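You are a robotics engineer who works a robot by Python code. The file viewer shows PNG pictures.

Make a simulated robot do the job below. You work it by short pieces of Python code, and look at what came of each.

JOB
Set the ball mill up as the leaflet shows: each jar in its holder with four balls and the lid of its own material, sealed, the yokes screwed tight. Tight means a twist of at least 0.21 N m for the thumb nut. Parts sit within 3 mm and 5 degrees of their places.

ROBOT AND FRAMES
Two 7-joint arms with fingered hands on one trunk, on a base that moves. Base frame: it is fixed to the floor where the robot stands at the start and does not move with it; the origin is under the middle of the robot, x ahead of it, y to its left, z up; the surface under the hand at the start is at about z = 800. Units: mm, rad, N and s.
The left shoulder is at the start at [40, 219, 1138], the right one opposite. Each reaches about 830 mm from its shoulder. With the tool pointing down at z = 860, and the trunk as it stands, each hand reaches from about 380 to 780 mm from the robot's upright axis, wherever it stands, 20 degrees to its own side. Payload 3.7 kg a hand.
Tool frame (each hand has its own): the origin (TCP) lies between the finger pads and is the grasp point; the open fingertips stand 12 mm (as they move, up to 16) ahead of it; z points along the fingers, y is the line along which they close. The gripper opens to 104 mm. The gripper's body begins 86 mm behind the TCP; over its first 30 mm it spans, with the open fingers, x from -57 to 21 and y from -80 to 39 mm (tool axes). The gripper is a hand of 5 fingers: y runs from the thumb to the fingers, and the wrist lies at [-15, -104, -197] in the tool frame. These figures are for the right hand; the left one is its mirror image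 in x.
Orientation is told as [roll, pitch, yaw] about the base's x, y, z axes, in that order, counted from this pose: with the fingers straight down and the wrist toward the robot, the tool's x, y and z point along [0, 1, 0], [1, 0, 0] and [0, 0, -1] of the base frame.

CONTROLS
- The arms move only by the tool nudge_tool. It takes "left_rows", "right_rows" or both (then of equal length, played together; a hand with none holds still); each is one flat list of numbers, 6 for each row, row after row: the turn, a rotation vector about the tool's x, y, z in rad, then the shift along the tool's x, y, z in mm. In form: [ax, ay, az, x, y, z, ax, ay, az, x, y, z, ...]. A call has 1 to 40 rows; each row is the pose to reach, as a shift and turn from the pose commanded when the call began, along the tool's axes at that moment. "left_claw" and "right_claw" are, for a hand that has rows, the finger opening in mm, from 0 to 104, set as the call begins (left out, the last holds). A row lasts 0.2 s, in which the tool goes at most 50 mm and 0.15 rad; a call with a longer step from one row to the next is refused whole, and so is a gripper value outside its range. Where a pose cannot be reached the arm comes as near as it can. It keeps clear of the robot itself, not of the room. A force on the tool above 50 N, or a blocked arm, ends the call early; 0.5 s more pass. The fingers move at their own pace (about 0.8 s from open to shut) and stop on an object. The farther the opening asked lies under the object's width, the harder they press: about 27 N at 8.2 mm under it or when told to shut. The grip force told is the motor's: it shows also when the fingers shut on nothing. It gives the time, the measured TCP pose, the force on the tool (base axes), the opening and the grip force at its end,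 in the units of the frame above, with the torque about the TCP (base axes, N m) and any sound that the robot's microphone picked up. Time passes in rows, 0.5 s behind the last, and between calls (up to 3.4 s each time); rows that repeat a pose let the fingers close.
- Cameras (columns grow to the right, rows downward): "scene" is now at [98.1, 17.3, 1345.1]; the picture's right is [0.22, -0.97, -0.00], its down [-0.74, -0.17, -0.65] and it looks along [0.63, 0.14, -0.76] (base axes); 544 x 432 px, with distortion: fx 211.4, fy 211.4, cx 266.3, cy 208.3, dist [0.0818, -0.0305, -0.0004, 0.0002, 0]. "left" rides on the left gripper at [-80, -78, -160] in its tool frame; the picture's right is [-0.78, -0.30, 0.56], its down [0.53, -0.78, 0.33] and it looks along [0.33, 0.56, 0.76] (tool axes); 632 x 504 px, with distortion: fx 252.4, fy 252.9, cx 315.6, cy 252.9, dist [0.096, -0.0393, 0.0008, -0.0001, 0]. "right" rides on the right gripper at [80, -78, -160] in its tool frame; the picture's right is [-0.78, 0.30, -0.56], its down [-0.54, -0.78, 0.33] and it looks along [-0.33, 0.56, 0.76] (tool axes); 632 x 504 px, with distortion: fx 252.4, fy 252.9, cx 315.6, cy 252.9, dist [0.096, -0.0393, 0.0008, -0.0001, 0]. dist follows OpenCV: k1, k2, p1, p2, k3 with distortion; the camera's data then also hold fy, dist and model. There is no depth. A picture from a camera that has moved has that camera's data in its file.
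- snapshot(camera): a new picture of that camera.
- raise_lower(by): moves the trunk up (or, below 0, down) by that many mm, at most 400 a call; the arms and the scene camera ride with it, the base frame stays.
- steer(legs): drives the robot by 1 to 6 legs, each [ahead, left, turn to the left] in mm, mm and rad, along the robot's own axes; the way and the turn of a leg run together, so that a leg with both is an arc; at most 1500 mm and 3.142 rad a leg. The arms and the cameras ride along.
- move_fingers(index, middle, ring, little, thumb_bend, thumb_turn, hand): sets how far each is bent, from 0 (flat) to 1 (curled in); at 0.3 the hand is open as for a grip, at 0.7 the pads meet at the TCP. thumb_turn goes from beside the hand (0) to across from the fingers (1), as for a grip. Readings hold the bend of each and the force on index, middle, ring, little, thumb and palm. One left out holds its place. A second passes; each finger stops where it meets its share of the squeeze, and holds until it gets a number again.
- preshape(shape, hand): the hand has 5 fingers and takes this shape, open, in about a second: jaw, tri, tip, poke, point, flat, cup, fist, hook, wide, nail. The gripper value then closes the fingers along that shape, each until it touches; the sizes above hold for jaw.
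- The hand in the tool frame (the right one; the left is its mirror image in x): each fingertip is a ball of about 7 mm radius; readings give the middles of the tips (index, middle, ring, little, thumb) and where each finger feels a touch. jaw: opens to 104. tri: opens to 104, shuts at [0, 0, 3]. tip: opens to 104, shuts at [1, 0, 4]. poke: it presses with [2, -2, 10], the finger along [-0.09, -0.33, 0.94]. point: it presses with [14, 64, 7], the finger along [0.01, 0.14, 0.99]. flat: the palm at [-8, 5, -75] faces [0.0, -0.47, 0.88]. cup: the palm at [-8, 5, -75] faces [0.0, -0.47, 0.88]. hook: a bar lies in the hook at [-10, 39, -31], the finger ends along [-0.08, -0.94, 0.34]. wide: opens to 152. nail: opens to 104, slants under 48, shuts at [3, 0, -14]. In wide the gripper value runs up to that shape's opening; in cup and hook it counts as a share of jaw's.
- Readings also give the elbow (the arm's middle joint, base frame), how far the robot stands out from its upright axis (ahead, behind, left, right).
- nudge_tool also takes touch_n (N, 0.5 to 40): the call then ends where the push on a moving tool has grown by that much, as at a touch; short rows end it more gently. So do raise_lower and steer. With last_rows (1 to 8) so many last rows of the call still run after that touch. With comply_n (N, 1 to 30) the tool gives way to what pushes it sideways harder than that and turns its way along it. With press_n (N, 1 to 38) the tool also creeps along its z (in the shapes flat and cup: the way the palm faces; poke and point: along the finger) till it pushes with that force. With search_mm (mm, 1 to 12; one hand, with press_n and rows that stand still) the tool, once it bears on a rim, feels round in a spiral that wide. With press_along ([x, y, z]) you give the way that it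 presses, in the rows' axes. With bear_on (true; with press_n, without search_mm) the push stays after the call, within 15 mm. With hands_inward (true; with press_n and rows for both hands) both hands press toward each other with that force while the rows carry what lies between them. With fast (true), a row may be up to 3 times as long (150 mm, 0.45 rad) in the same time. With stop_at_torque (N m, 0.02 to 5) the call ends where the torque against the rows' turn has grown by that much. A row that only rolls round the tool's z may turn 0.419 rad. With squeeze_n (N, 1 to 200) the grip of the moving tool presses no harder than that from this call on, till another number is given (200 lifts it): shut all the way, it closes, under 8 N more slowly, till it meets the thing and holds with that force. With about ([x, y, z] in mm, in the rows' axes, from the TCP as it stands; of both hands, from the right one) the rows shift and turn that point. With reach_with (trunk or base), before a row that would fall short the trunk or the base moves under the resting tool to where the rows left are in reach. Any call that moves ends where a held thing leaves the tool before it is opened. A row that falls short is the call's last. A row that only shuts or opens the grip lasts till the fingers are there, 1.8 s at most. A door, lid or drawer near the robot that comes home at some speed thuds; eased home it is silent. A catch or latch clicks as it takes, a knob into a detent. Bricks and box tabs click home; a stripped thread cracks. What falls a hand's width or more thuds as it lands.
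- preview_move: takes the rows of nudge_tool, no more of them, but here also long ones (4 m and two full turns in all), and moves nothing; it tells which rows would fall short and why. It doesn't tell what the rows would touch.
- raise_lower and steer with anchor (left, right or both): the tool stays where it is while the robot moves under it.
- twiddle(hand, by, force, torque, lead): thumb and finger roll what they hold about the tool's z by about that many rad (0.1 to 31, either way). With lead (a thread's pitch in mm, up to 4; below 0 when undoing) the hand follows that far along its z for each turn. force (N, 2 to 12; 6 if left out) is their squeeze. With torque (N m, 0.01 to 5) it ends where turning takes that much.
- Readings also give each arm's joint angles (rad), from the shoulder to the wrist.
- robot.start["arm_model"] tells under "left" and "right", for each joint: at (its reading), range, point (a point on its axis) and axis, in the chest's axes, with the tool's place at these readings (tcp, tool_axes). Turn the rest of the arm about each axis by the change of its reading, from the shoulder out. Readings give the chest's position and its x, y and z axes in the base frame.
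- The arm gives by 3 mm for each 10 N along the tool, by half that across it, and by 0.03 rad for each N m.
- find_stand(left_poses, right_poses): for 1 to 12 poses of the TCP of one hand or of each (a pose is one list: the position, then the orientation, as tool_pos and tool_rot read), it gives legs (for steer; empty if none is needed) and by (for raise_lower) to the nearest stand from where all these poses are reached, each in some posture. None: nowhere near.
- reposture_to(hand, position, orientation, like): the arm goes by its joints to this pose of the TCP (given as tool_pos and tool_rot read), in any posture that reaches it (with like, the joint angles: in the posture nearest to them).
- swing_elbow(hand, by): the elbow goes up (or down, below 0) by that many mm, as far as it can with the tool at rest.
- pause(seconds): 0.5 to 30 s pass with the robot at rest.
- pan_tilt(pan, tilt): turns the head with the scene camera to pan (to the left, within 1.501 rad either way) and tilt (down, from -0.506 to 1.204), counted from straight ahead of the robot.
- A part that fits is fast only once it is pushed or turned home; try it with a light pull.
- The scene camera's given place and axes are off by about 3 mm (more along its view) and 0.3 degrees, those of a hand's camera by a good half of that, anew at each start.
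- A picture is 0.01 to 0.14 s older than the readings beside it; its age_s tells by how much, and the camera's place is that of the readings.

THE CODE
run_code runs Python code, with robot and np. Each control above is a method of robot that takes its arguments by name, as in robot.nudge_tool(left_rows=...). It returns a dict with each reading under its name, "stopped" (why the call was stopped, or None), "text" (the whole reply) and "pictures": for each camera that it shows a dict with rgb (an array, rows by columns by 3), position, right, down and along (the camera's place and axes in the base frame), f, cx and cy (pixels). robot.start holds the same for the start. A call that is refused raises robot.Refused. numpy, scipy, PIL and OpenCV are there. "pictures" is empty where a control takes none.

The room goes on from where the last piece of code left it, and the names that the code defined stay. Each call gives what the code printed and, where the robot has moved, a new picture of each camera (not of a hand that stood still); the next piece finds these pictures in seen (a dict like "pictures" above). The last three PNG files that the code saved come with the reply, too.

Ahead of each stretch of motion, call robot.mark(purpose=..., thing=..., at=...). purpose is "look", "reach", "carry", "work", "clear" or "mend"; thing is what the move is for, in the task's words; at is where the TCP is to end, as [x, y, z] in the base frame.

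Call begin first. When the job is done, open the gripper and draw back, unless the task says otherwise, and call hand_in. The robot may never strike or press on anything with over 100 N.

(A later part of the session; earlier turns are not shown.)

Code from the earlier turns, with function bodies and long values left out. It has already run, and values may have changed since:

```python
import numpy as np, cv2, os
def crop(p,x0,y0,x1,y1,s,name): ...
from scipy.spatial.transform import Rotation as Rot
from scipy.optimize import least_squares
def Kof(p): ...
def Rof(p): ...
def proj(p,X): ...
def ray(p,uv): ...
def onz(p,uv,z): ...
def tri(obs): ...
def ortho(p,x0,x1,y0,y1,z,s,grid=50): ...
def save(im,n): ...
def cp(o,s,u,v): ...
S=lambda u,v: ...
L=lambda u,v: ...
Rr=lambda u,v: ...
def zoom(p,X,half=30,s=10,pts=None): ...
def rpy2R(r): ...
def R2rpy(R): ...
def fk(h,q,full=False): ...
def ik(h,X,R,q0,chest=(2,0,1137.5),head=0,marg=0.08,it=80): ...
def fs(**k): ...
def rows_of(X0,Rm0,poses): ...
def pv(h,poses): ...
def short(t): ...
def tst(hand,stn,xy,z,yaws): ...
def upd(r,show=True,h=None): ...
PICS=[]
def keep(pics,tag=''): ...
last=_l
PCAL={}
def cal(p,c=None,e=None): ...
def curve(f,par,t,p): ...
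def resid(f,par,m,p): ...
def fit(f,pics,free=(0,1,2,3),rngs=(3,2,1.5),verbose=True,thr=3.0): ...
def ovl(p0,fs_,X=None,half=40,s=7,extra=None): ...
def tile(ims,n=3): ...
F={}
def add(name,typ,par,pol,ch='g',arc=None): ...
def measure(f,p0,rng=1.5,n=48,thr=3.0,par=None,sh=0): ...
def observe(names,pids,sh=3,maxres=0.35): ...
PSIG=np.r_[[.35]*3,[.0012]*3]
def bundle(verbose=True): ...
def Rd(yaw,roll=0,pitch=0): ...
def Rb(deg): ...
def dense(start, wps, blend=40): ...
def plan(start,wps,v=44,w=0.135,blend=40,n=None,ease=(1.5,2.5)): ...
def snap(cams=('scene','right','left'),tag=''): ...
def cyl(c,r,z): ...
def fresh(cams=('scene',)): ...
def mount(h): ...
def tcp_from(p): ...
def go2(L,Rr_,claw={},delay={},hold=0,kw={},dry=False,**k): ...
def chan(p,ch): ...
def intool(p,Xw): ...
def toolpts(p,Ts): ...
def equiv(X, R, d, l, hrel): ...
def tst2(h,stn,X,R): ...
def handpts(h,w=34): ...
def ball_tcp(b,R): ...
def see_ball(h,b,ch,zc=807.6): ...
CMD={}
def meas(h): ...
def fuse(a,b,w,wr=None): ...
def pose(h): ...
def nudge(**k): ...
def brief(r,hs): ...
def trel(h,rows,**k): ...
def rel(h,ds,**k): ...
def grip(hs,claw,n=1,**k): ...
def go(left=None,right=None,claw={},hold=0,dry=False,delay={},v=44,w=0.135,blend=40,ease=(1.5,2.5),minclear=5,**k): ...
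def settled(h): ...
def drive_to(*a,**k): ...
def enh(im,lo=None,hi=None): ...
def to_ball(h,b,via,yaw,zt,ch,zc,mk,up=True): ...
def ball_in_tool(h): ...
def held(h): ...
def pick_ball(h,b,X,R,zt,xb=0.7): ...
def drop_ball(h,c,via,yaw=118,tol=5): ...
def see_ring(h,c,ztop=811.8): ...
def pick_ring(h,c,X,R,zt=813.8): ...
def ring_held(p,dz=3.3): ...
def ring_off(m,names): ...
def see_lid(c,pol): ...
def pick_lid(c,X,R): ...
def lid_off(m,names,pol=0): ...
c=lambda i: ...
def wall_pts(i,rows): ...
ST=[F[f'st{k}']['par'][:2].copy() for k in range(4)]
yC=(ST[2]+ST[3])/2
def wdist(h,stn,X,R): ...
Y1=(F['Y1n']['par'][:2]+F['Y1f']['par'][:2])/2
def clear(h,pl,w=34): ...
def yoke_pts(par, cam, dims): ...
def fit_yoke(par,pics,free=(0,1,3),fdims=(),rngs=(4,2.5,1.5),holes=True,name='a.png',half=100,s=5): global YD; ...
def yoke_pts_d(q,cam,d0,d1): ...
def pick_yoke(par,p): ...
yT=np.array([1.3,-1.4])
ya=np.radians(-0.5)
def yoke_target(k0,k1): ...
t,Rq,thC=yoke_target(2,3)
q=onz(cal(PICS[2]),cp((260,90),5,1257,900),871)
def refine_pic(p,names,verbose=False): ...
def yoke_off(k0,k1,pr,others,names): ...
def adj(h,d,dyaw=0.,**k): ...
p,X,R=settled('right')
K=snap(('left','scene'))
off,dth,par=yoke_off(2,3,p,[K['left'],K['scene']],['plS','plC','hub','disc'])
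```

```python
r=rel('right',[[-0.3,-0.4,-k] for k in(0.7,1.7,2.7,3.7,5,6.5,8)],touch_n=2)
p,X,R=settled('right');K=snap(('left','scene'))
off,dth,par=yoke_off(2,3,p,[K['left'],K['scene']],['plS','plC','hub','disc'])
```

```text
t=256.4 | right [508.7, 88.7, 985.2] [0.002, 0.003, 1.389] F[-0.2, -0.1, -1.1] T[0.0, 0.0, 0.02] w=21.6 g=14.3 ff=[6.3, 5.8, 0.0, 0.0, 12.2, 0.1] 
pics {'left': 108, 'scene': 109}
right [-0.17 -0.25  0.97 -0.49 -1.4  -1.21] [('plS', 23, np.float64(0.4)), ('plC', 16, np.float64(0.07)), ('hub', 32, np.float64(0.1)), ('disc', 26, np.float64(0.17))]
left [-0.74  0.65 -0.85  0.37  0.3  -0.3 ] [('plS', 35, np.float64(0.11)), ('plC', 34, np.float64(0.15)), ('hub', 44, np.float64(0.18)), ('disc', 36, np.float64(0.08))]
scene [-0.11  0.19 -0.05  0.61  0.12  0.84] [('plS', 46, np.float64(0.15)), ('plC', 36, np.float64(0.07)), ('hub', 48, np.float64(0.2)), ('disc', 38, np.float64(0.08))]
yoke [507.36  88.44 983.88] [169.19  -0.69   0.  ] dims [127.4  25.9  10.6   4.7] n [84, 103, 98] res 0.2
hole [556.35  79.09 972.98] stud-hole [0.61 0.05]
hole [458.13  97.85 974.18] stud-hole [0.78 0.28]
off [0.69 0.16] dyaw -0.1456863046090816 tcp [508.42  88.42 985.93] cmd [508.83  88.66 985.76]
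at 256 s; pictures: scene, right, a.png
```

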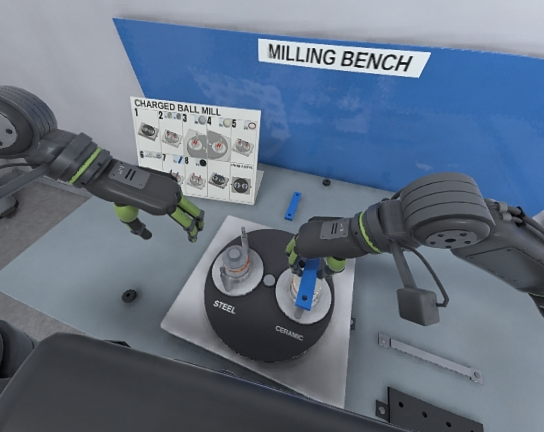

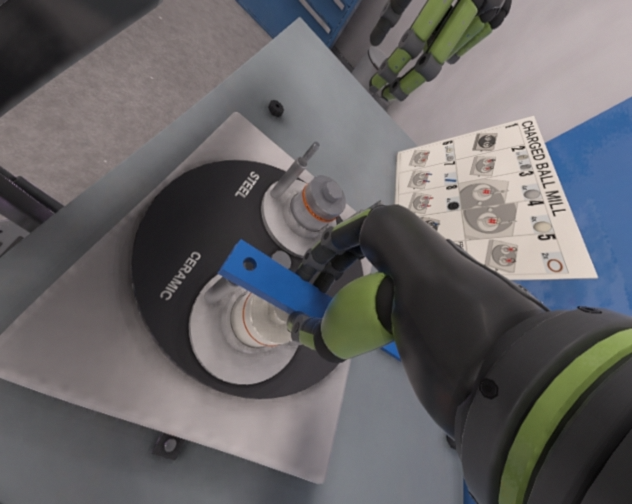

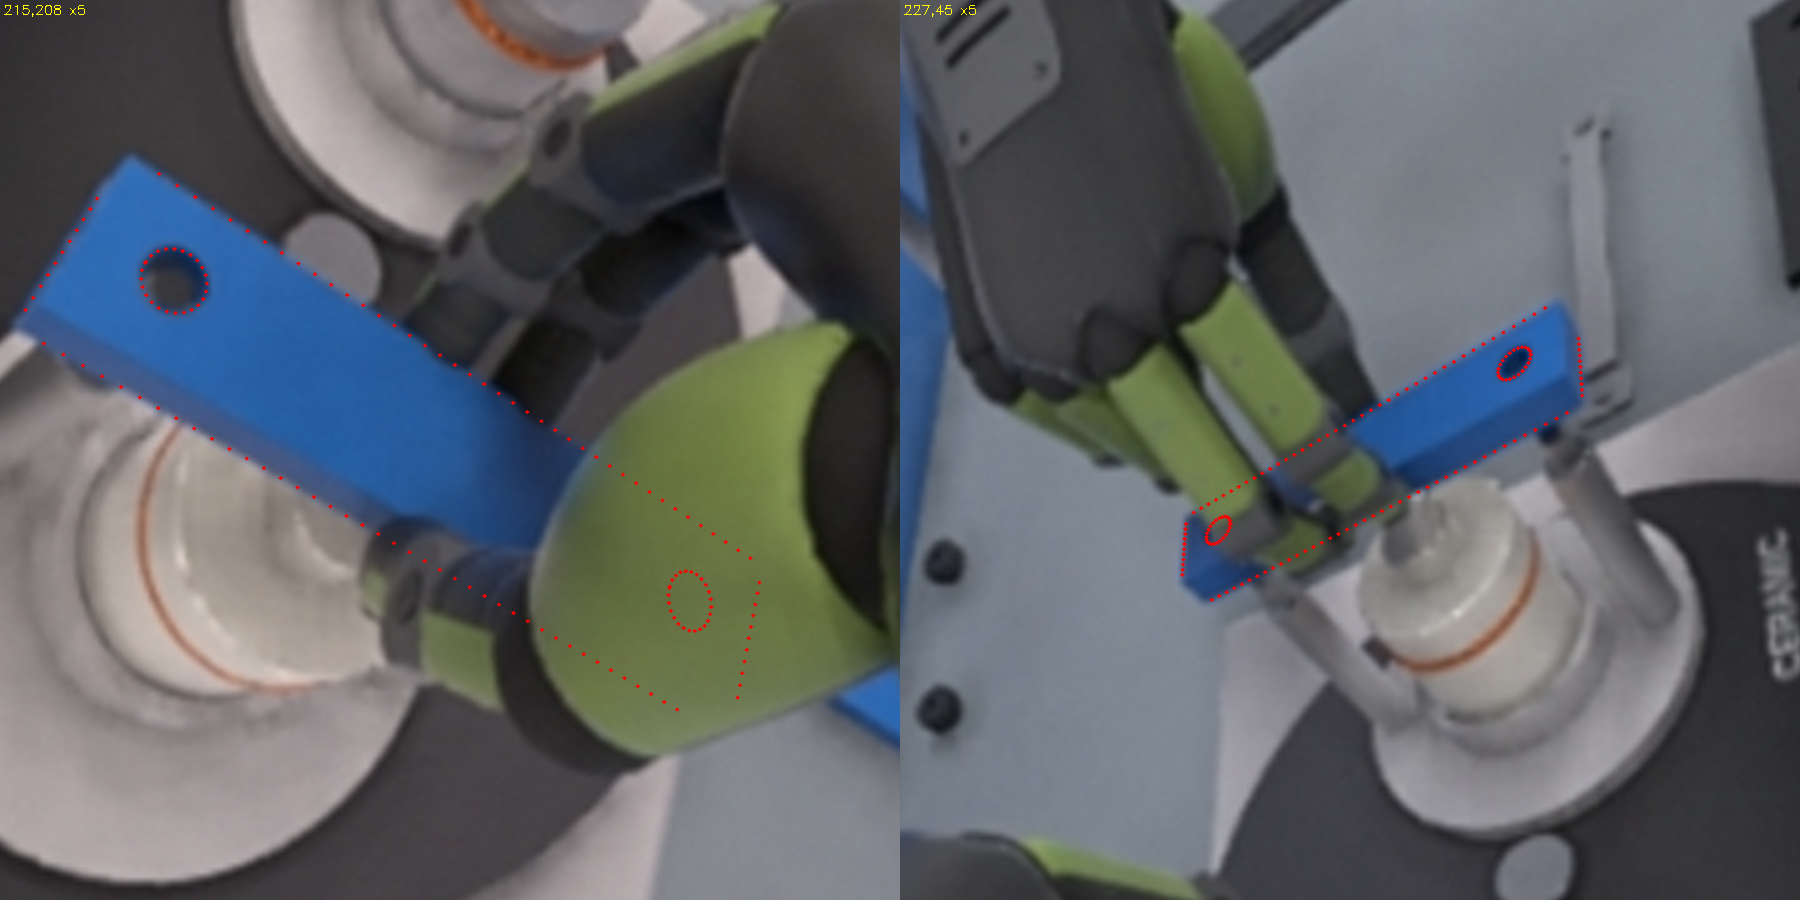

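```python
r=rel('right',[[0.4,0.1,-k] for k in(3,7,11,15,19,22,24,25.5,27,28.5)],touch_n=4)
p,X,R=settled('right');K=snap(('left','scene'))
off,dth,par=yoke_off(2,3,p,[K['left'],K['scene']],['plS','plC','hub','disc'])
```

```text
t=258.6 STOP[stopped in row 8 (right hand): the force on the tool changed by as much as was asked; the commanded pose now l] | right [508.4, 89.1, 963.6] [0.0, 0.002, 1.389] F[-0.5, 0.2, 0.7] T[-0.03, 0.0, -0.02] w=22.7 g=14.3 ff=[6.3, 6.7, 0.1, 0.0, 12.7, 0.0] 
pics {'left': 111, 'scene': 112}
right [ 2.07 -0.17  0.31 -2.02 -3.1  -0.69] [('plS', 16, np.float64(0.25)), ('plC', 22, np.float64(0.14)), ('hub', 48, np.float64(0.2)), ('disc', 26, np.float64(0.18))]
left [-0.92  0.63 -0.89  0.18  0.29 -0.19] [('plS', 36, np.float64(0.13)), ('plC', 31, np.float64(0.13)), ('hub', 45, np.float64(0.17)), ('disc', 34, np.float64(0.09))]
scene [-0.1   0.27 -0.02  0.7   0.05  0.41] [('plS', 46, np.float64(0.17)), ('plC', 32, np.float64(0.1)), ('hub', 48, np.float64(0.24)), ('disc', 36, np.float64(0.09))]
yoke [506.98  88.08 962.31] [169.31   0.24   0.  ] dims [127.4  25.9  10.6   4.7] n [72, 72, 94] res 0.2
hole [556.16  78.8  952.23] stud-hole [0.8  0.34]
hole [457.89  97.34 951.8 ] stud-hole [1.02 0.78]
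off [0.91 0.56] dyaw -0.2729720426450599 tcp [507.03  88.12 962.74] cmd [507.92  88.76 963.3 ]
at 259 s; pictures: scene, right, a.png
```

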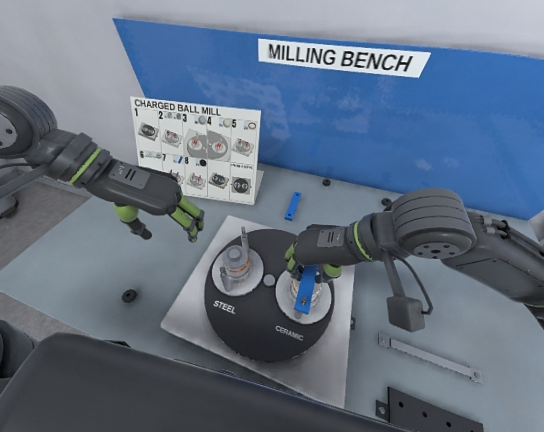

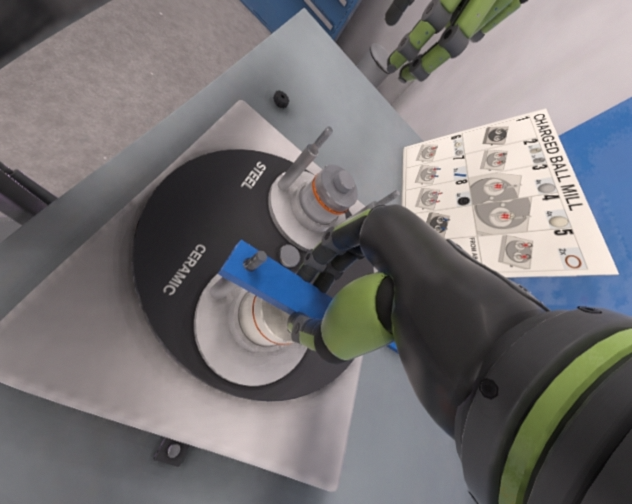

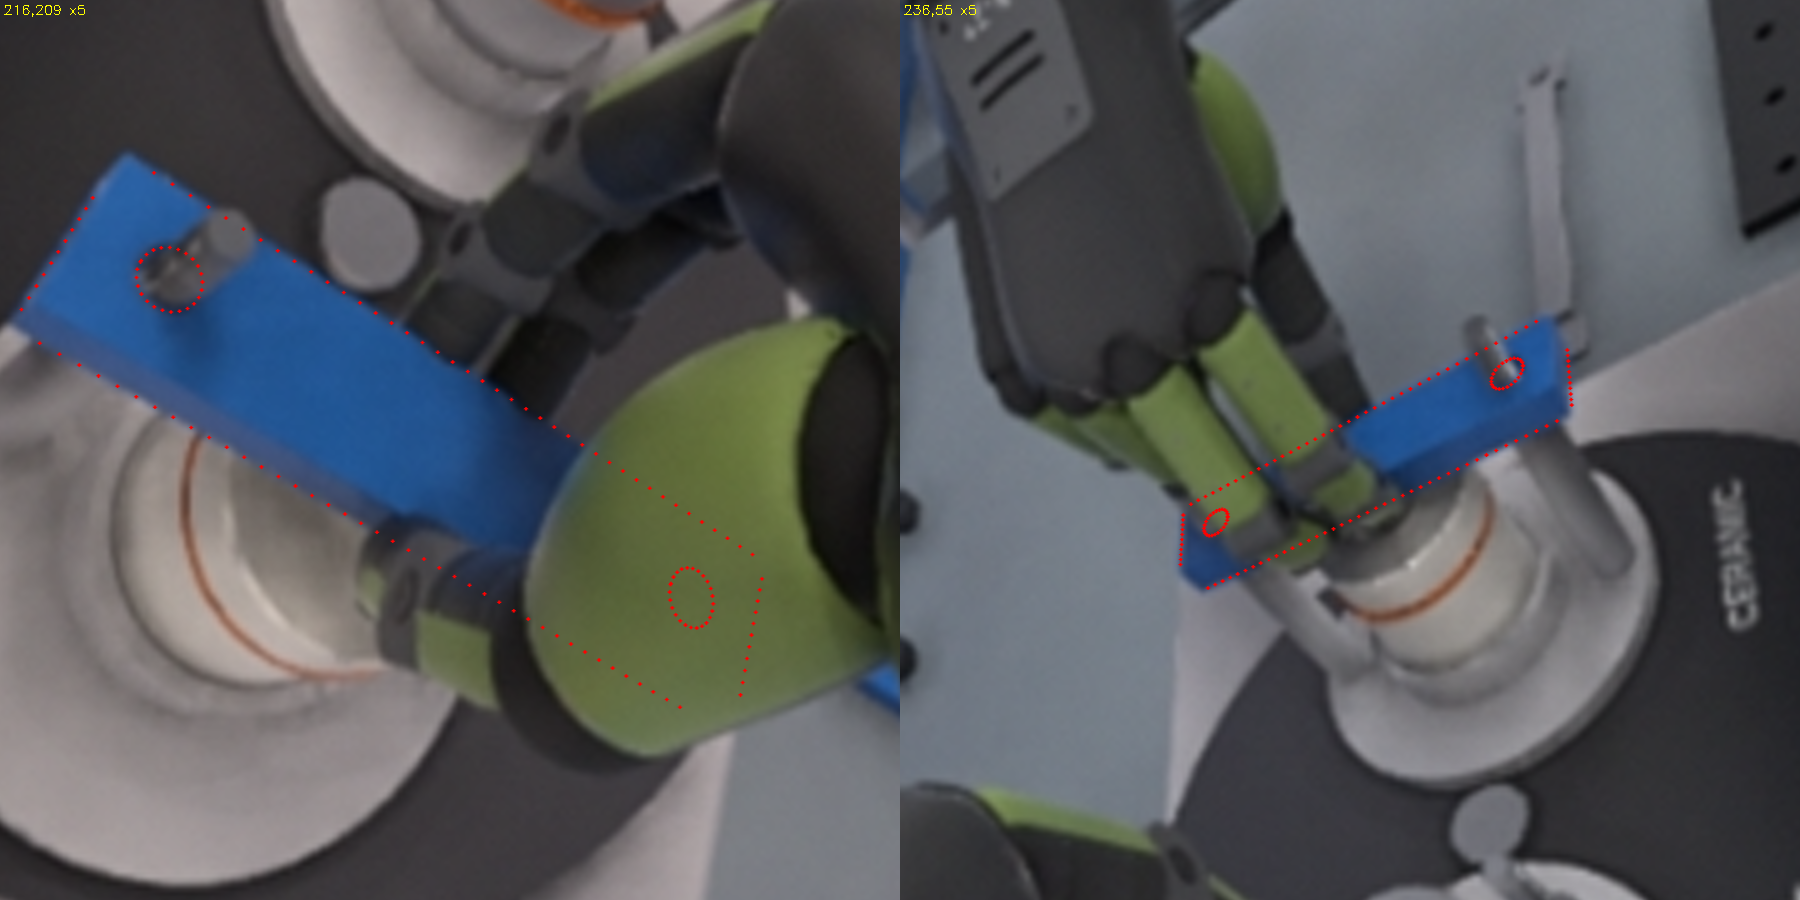

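```python
robot.mark(purpose='clear',thing='yoke',at=[*yC,1012])
grip(['right'],44)
X,R=pose('right')
y1=fit_yoke([*Y1,811,np.radians(168.8),0,0],[PICS[10],PICS[13],PICS[7]],name=None);Rq=Rd(y1[3]-np.pi/2)
robot.mark(purpose='reach',thing='yoke',at=[*y1[:2],812])
go(right=[([*X[:2],1012],R,25),([760,115,1000],Rq,70),([*y1[:2],900],Rq,30),([*y1[:2],838],Rq)],left=[([505,435,1025],Rb(-78))],hold=1)
p,X,R=settled('right')
y1b=fit_yoke(y1,[p])
```

```text
t=260.1 | right [508.4, 89.0, 963.5] [0.0, 0.002, 1.389] F[0.0, 0.0, -1.5] T[0.02, 0.0, 0.02] w=44.9 g=0.1 ff=[0.1, 0.0, 0.0, 0.1, 0.1, 0.1] 
yoke [826.89 124.44 811.  ] [168.7   0.    0. ] dims [127.4  25.9  10.6   4.7] n [120, 153, 154] res 0.11
rows 13 {'left': {'leaf': (348, 4, 8), 'wall': (475, 0, 6), 'post': (74, 0, 0), 'mill': (139, 10, 0), 'wrist': (261, 308)}, 'right': {'leaf': (81, 12, 2), 'wall': (128, 10, 6), 'post': (20, 2, 11), 'mill': (88, 0, 1), 'wrist': (260, 589)}} 
t=263.2 | left [504.0, 435.3, 1025.9] [-0.001, -0.004, -1.546] F[0.9, -0.6, -0.1] T[0.02, 0.0, -0.02] w=64.2 g=0.1 ff=[0.1, 0.0, 0.0, 0.0, 0.0, 0.0] | right [827.9, 125.6, 836.2] [-0.005, -0.001, 1.378] F[-0.8, 0.1, -0.6] T[0.06, 0.02, -0.01] w=44.9 g=0.1 ff=[0.0, 0.0, 0.1, 0.0, 0.0, 0.1] 
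yoke [827.07 124.49 811.  ] [168.67   0.     0.  ] dims [127.4  25.9  10.6   4.7] n [92] res 0.1
at 263 s; pictures: scene, right, left, a.png
```

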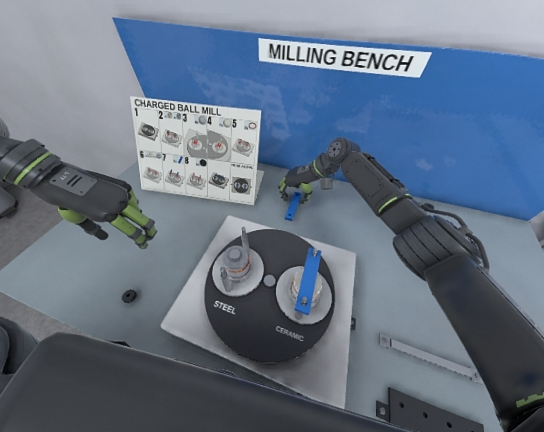

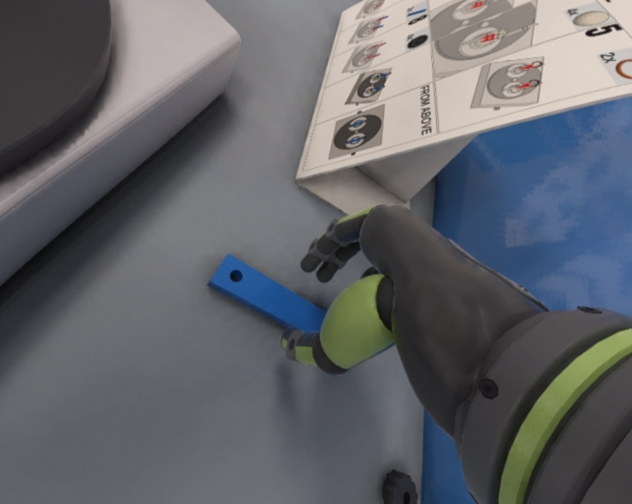

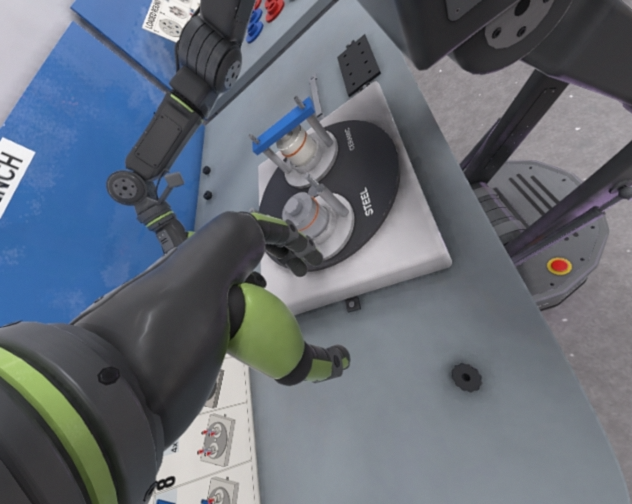

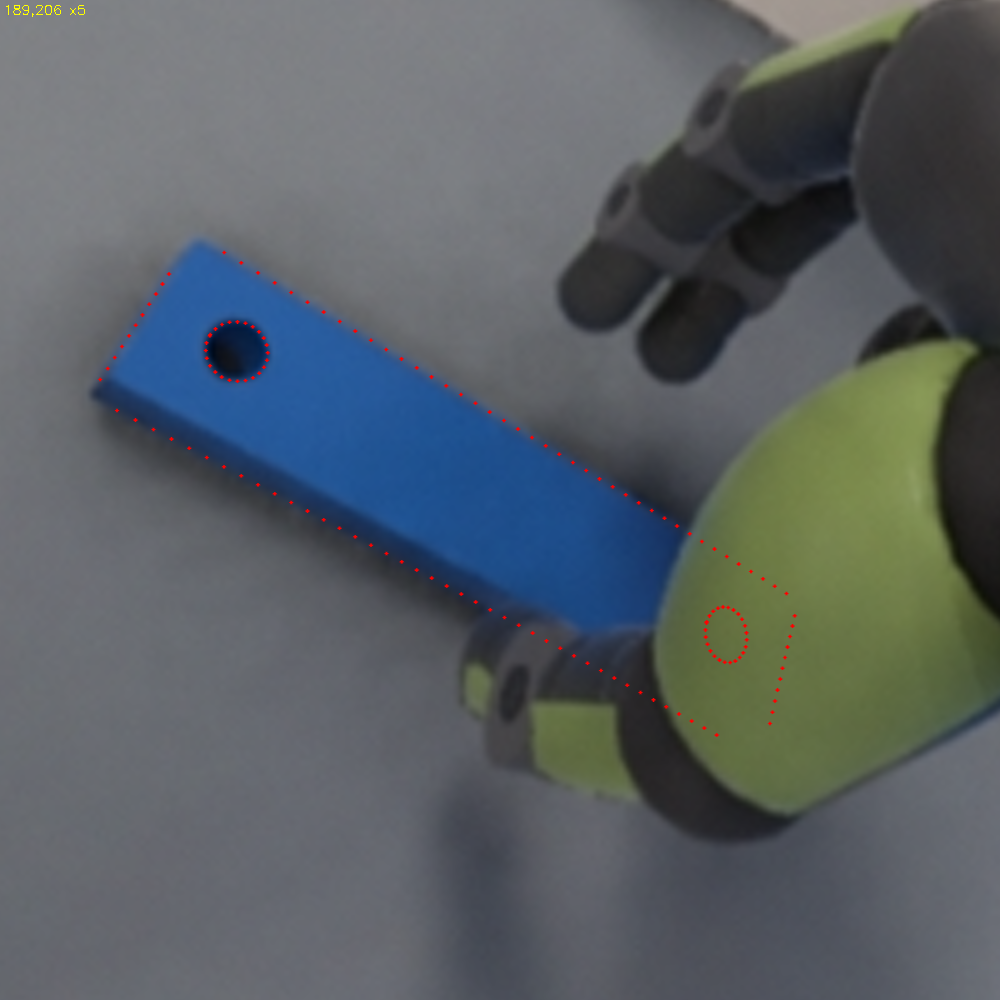

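```python
n1pic=p
pick_yoke(y1b,p)
p,X,R=settled('right');yg=fit_yoke(y1b,[p],name=None);yT=intool(p,yg[:3])[:2];ya=yg[3]-np.pi/2-R2rpy(tcp_from(p)[1])[2];print(yT,np.degrees(ya))
if not(19<last['right_width']<24 and min(last['right_finger forces'][:2])>2): raise RuntimeError('bad grip')
t,Rq,thS=yoke_target(0,1)
X,R=pose('right')
robot.mark(purpose='carry',thing='yoke',at=[*t,963])
go(right=[([*X[:2],860],R,25),([750,150,1000],Rq,60),([660,215,1017],Rq,40),([*t,1017],Rq,15),([*t,996],Rq)],hold=2,ease=(3,2.5))
p,X,R=settled('right');K=snap(('left','scene'))
off,dth,par=yoke_off(0,1,p,[K['left'],K['scene']],['plS','plC','hub','disc'])
```

```text
in tool [ 1.38 -2.6  26.77]
t=265.0 | right [825.3, 124.0, 818.6] [-0.005, -0.001, 1.378] F[0.4, -0.2, 0.9] T[0.0, -0.03, 0.01] w=44.9 g=0.0 ff=[0.0, 0.0, 0.0, 0.1, 0.1, 0.0] 
t=266.8 STOP[stopped in row 6 (right hand): the force on the tool changed by as much as was asked; the commanded pose now l] | right [825.6, 124.9, 812.2] [-0.005, 0.001, 1.378] F[0.6, -0.4, 0.7] T[-0.05, 0.01, -0.02] w=44.9 g=0.1 ff=[0.1, 0.0, 0.0, 0.0, 0.8, 0.1] 
t=268.3 | right [825.3, 122.7, 811.1] [-0.005, -0.001, 1.378] F[-0.8, -0.1, 0.5] T[0.02, 0.01, 0.02] w=24.5 g=14.1 ff=[6.2, 5.5, 0.0, 0.0, 11.5, 0.0] 
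[[7.7, 17.9, 2.8], [-9.1, 17.8, 2.7], [-24.2, -7.4, -63.2], [-35.9, -6.9, -68.2], [0.0, -18.1, 2.2]] [[9.1, 13.2, 4.3], [-9.4, 12.8, 2.8], None, None, [-0.6, -12.7, 1.8]]
yoke [825.49 122.15 811.  ] [167.68   0.     0.  ] dims [127.4  25.9  10.6   4.7] n [82] res 0.19
[-0.76 -0.43] -1.174833816145666
Traceback (most recent call last):
  File "code89", line 5, in <module>
    if not(19<last['right_width']<24 and min(last['right_finger forces'][:2])>2): raise RuntimeError('bad grip')
                                                                                  ^^^^^^^^^^^^^^^^^^^^^^^^^^^^^^
RuntimeError: bad grip
at 268 s; pictures: scene, right
```

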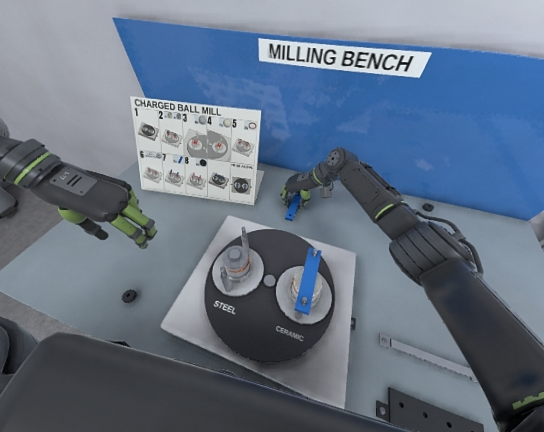

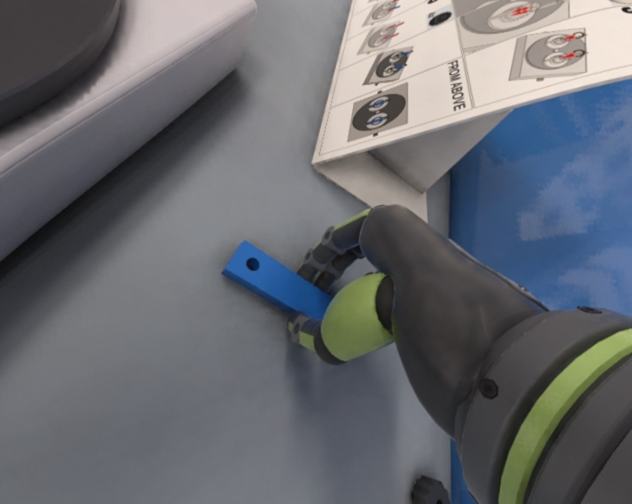

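```python
t,Rq,thS=yoke_target(0,1)
X,R=pose('right')
robot.mark(purpose='carry',thing='yoke',at=[*t,963])
go(right=[([*X[:2],860],R,25),([750,150,1000],Rq,60),([660,215,1017],Rq,40),([*t,1017],Rq,15),([*t,996],Rq)],hold=2,ease=(3,2.5))
p,X,R=settled('right');K=snap(('left','scene'))
off,dth,par=yoke_off(0,1,p,[K['left'],K['scene']],['plS','plC','hub','disc'])
```

```text
rows 13 {'right': {'leaf': (86, 0, 2), 'wall': (130, 0, 6), 'post': (28, 9, 0), 'mill': (91, 0, 17), 'wrist': (362, 590)}} 
t=271.4 | right [537.2, 247.3, 997.1] [0.005, 0.0, 1.401] F[-0.1, -0.7, -1.5] T[-0.03, 0.01, 0.0] w=24.1 g=13.4 ff=[5.4, 5.4, 0.0, 0.0, 10.9, 0.1] 
pics {'left': 116, 'scene': 117}
right [ 2.96  0.2   0.82  0.02 -2.32  0.91] [('plS', 20, np.float64(0.08)), ('hub', 48, np.float64(0.23))]
left [-0.25 -0.31  0.19 -0.    0.36  0.33] [('plS', 27, np.float64(0.49)), ('plC', 17, np.float64(0.15)), ('hub', 39, np.float64(0.53)), ('disc', 28, np.float64(0.13))]
scene [-0.13  0.26  0.08  0.49  0.    0.31] [('plS', 20, np.float64(0.21)), ('plC', 41, np.float64(0.11)), ('hub', 48, np.float64(0.17)), ('disc', 38, np.float64(0.09))]
yoke [539.34 246.84 994.51] [168.98  -0.12   0.  ] dims [127.4  25.9  10.6   4.7] n [79, 83, 72] res 0.19
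hole [588.39 237.29 984.1 ] stud-hole [-0.7  -1.59]
hole [490.24 256.4  984.31] stud-hole [-0.87 -1.48]
off [-0.79 -1.53] dyaw -0.04208950878558527 tcp [536.82 246.82 996.1 ] cmd [537.2  246.84 996.53]
at 271 s; pictures: scene, right, a.png
```

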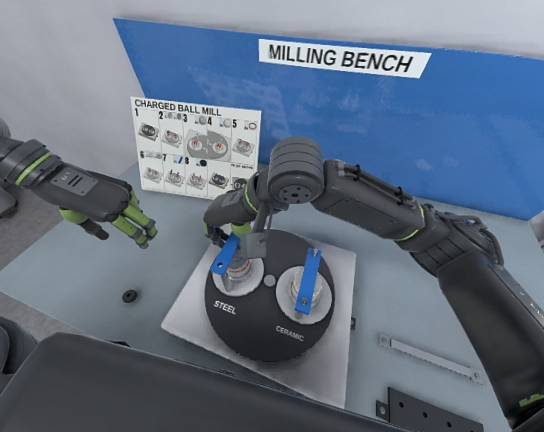

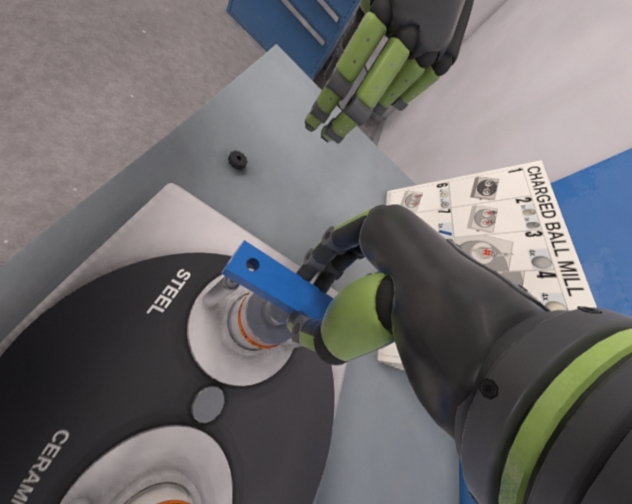

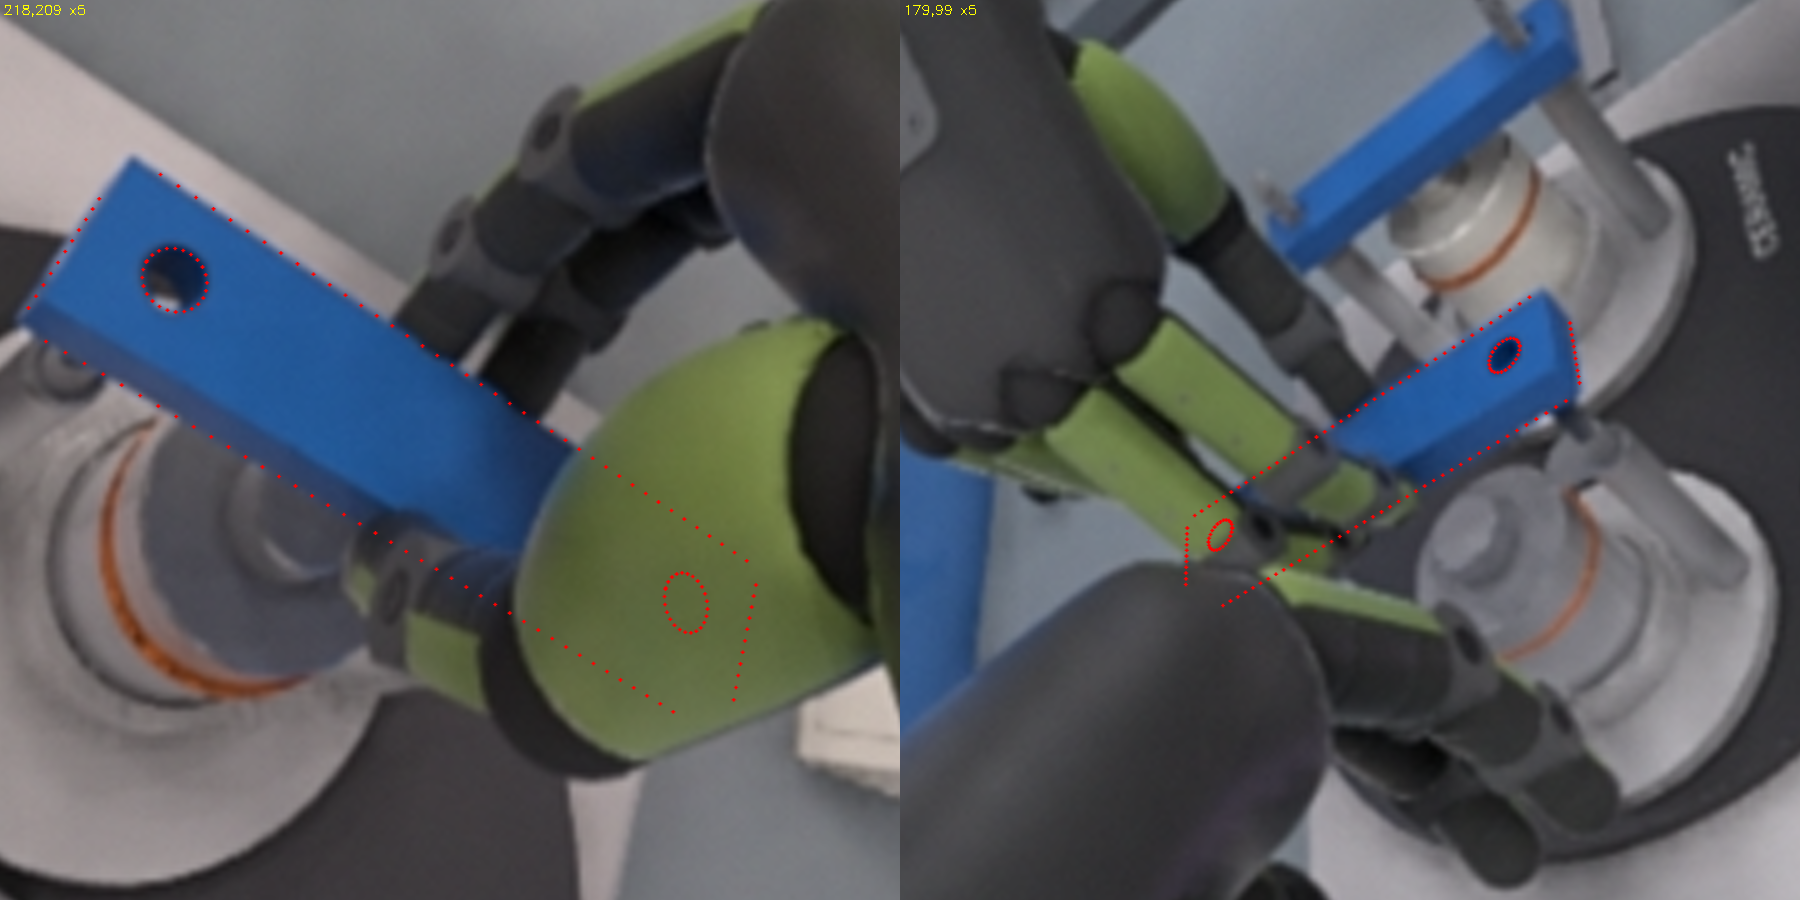

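```python
adj('right',[-0.5,-1.1,-1.8])
p,X,R=settled('right');K=snap(('left','scene'))
off,dth,par=yoke_off(0,1,p,[K['left'],K['scene']],['plS','plC','hub','disc'])
```

```text
t=272.1 | right [537.3, 246.1, 995.1] [0.005, 0.0, 1.401] F[-0.4, -0.4, -1.3] T[-0.05, -0.03, 0.03] w=22.5 g=14.2 ff=[5.1, 5.5, 0.0, 0.0, 10.6, 0.0] 
pics {'left': 119, 'scene': 120}
right [ 0.32  0.   -0.66  0.41 -0.57 -0.16] [('plS', 16, np.float64(0.07)), ('hub', 48, np.float64(0.15))]
left [-0.38 -0.32  0.25  0.01  0.33  0.34] [('plS', 24, np.float64(0.53)), ('plC', 19, np.float64(0.36)), ('hub', 36, np.float64(0.48)), ('disc', 27, np.float64(0.11))]
scene [-0.07  0.27  0.07  0.53 -0.    0.43] [('plS', 23, np.float64(0.12)), ('plC', 41, np.float64(0.12)), ('hub', 48, np.float64(0.17)), ('disc', 40, np.float64(0.11))]
yoke [540.17 245.66 993.05] [170.45  -0.03   0.  ] dims [127.4  25.9  10.6   4.7] n [80, 83, 79] res 0.2
hole [589.47 237.36 982.72] stud-hole [-1.78 -1.66]
hole [490.86 253.95 982.77] stud-hole [-1.49  0.97]
off [-1.64 -0.35] dyaw -1.5095979878089043 tcp [538.65 246.43 995.34] cmd [537.54 246.08 995.05]
at 272 s; pictures: scene, a.png
```

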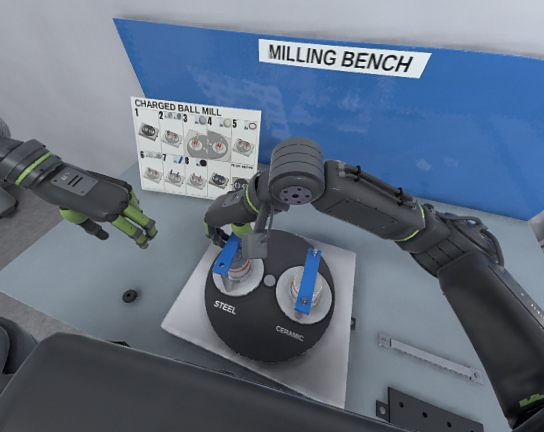

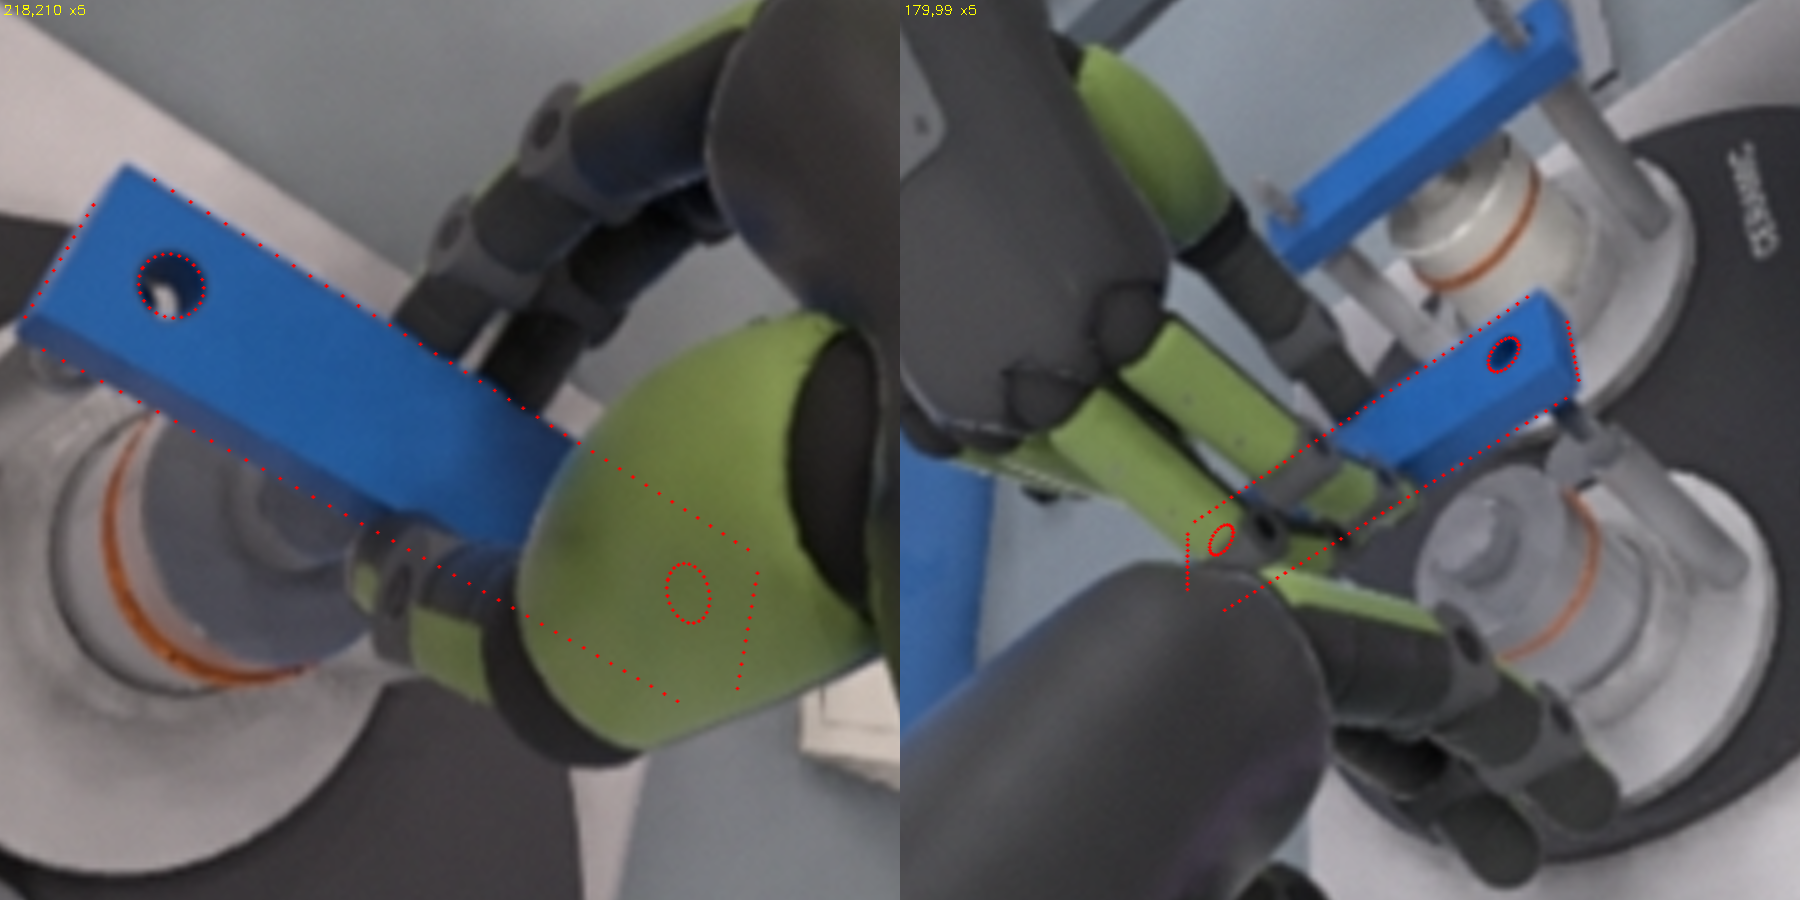

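```python
ya=ya-dth
adj('right',[-1.3,-0.3,-0.5],dth)
p,X,R=settled('right');K=snap(('left','scene'))
off,dth,par=yoke_off(0,1,p,[K['left'],K['scene']],['plS','plC','hub','disc'])
```

```text
t=272.9 | right [537.7, 243.8, 994.9] [0.002, 0.0, 1.37] F[-0.2, 0.1, -0.8] T[-0.01, 0.02, 0.01] w=22.6 g=14.1 ff=[5.3, 5.4, 0.1, 0.0, 10.8, 0.1] 
pics {'left': 122, 'scene': 123}
right [ 0.5  -2.42  0.2  -1.54 -0.59  0.  ] [('hub', 48, np.float64(0.17))]
left [-0.22 -0.49  0.3  -0.21  0.47  0.02] [('plS', 26, np.float64(0.43)), ('plC', 19, np.float64(0.13)), ('hub', 38, np.float64(0.51)), ('disc', 29, np.float64(0.12))]
scene [-0.12  0.36  0.3   0.53  0.05  0.4 ] [('plS', 25, np.float64(0.14)), ('plC', 41, np.float64(0.13)), ('hub', 48, np.float64(0.19)), ('disc', 37, np.float64(0.1))]
yoke [538.22 244.82 992.59] [168.4    0.34   0.  ] dims [127.4  25.9  10.6   4.7] n [83, 84, 83] res 0.2
hole [587.26 234.76 982.59] stud-hole [0.43 0.95]
hole [489.3  254.86 982.  ] stud-hole [0.06 0.06]
off [0.25 0.51] dyaw 0.5380468989753849 tcp [537.17 244.36 994.32] cmd [536.97 244.74 994.56]
at 273 s; pictures: scene, a.png
```

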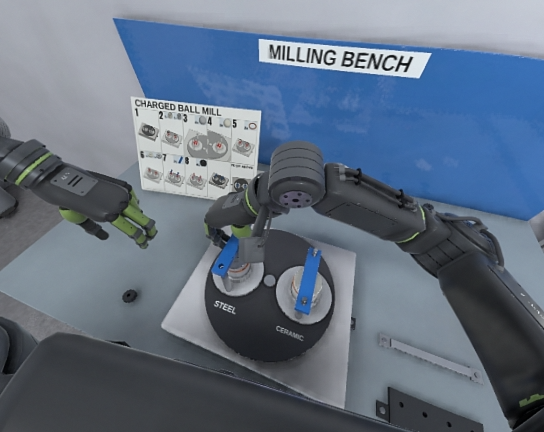

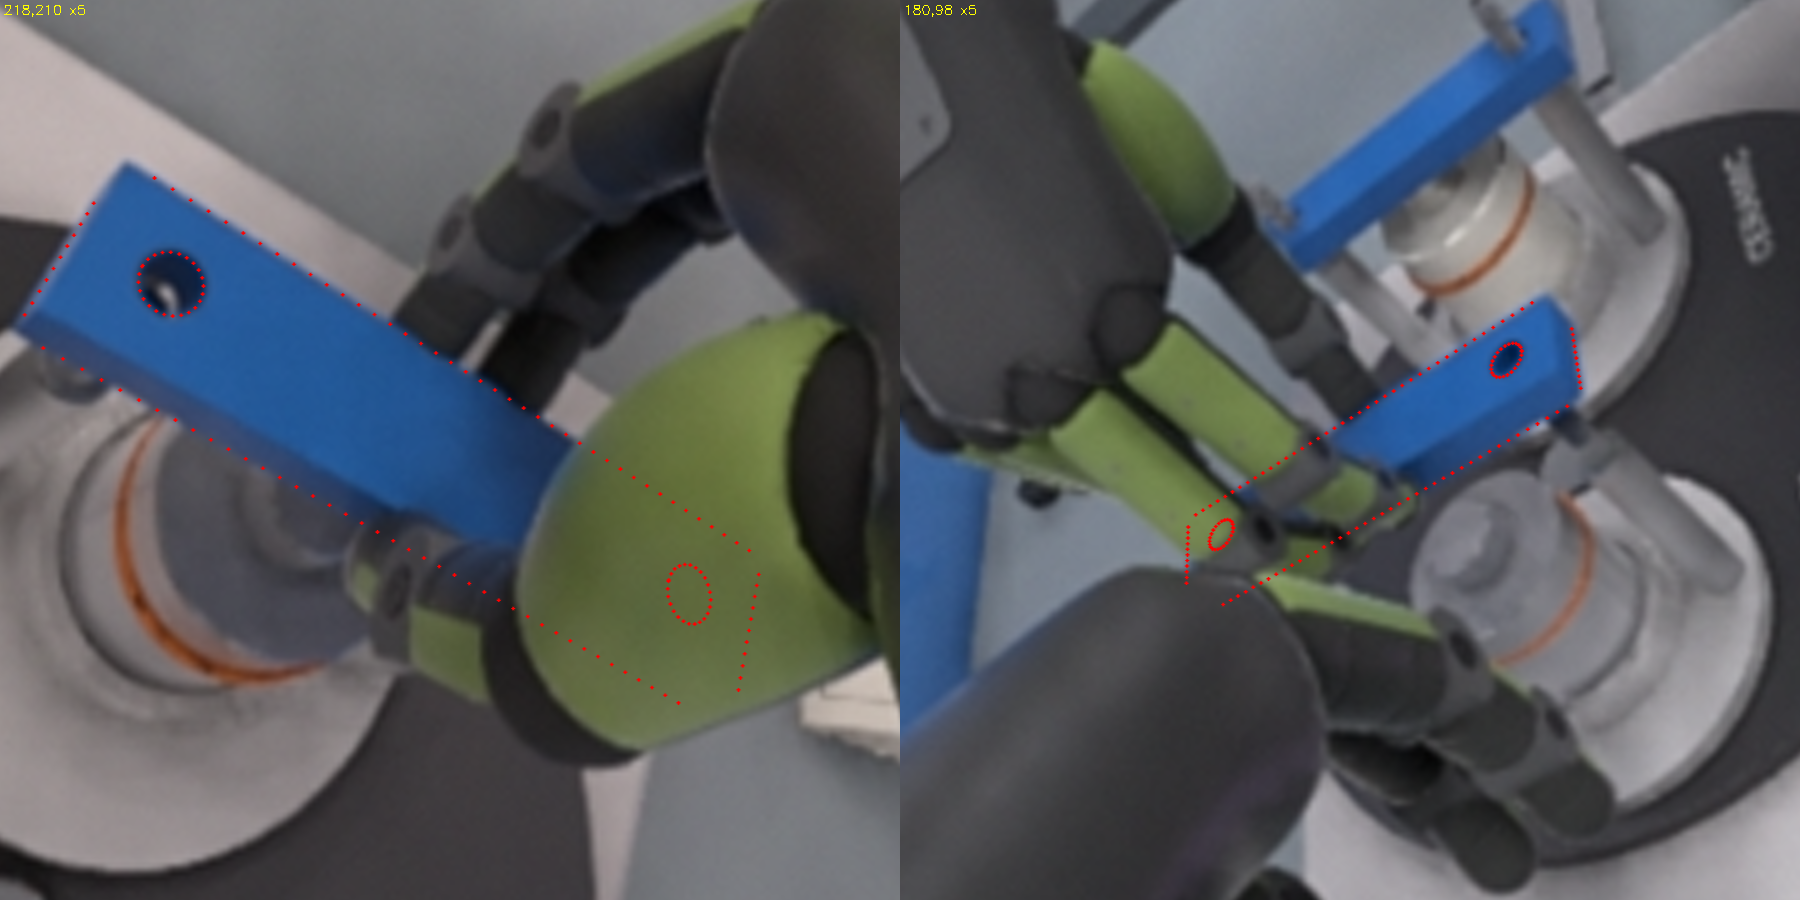

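```python
p,X,R=settled('right');K=snap(('left','scene'))
print(X,R2rpy(R),CMD.get('right'))
print(yoke_off(0,1,p,[K['left'],K['scene']],['plS','plC','hub','disc']))
save(tile([p['rgb'],K['left']['rgb']]),'a.png')
```

```text
pics {'left': 125, 'scene': 126}
[537.33 244.19 994.49] [ 0.   -0.    1.37] (array([537.15, 244.47, 994.53]), array([[-0.98,  0.2 , -0.  ],
       [ 0.2 ,  0.98,  0.  ],
       [ 0.  ,  0.  , -1.  ]]))
right [ 0.34 -0.97  0.42 -2.95 -0.16  0.24] [('plS', 16, np.float64(0.07)), ('hub', 48, np.float64(0.18))]
left [-0.09 -0.27  0.19 -0.3   0.47  0.02] [('plS', 26, np.float64(0.42)), ('plC', 19, np.float64(0.2)), ('hub', 39, np.float64(0.54)), ('disc', 29, np.float64(0.12))]
scene [-0.15  0.37  0.3   0.59  0.12  0.62] [('plS', 25, np.float64(0.12)), ('plC', 41, np.float64(0.12)), ('hub', 48, np.float64(0.2)), ('disc', 37, np.float64(0.1))]
yoke [538.24 244.74 992.34] [168.48   0.23   0.  ] dims [127.4  25.9  10.6   4.7] n [83, 83, 81] res 0.19
hole [587.27 234.75 982.25] stud-hole [0.42 0.96]
hole [489.29 254.72 981.84] stud-hole [0.08 0.21]
off [0.25 0.58] dyaw 0.4599751958875637 tcp [537.17 244.36 994.32] cmd [537.15 244.47 994.53]
(array([0.25, 0.58]), np.float64(0.008028081645743868), array([538.24, 244.74, 992.34,   2.94,   0.  ,   0.  ]))
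at 273 s; pictures: a.png
```

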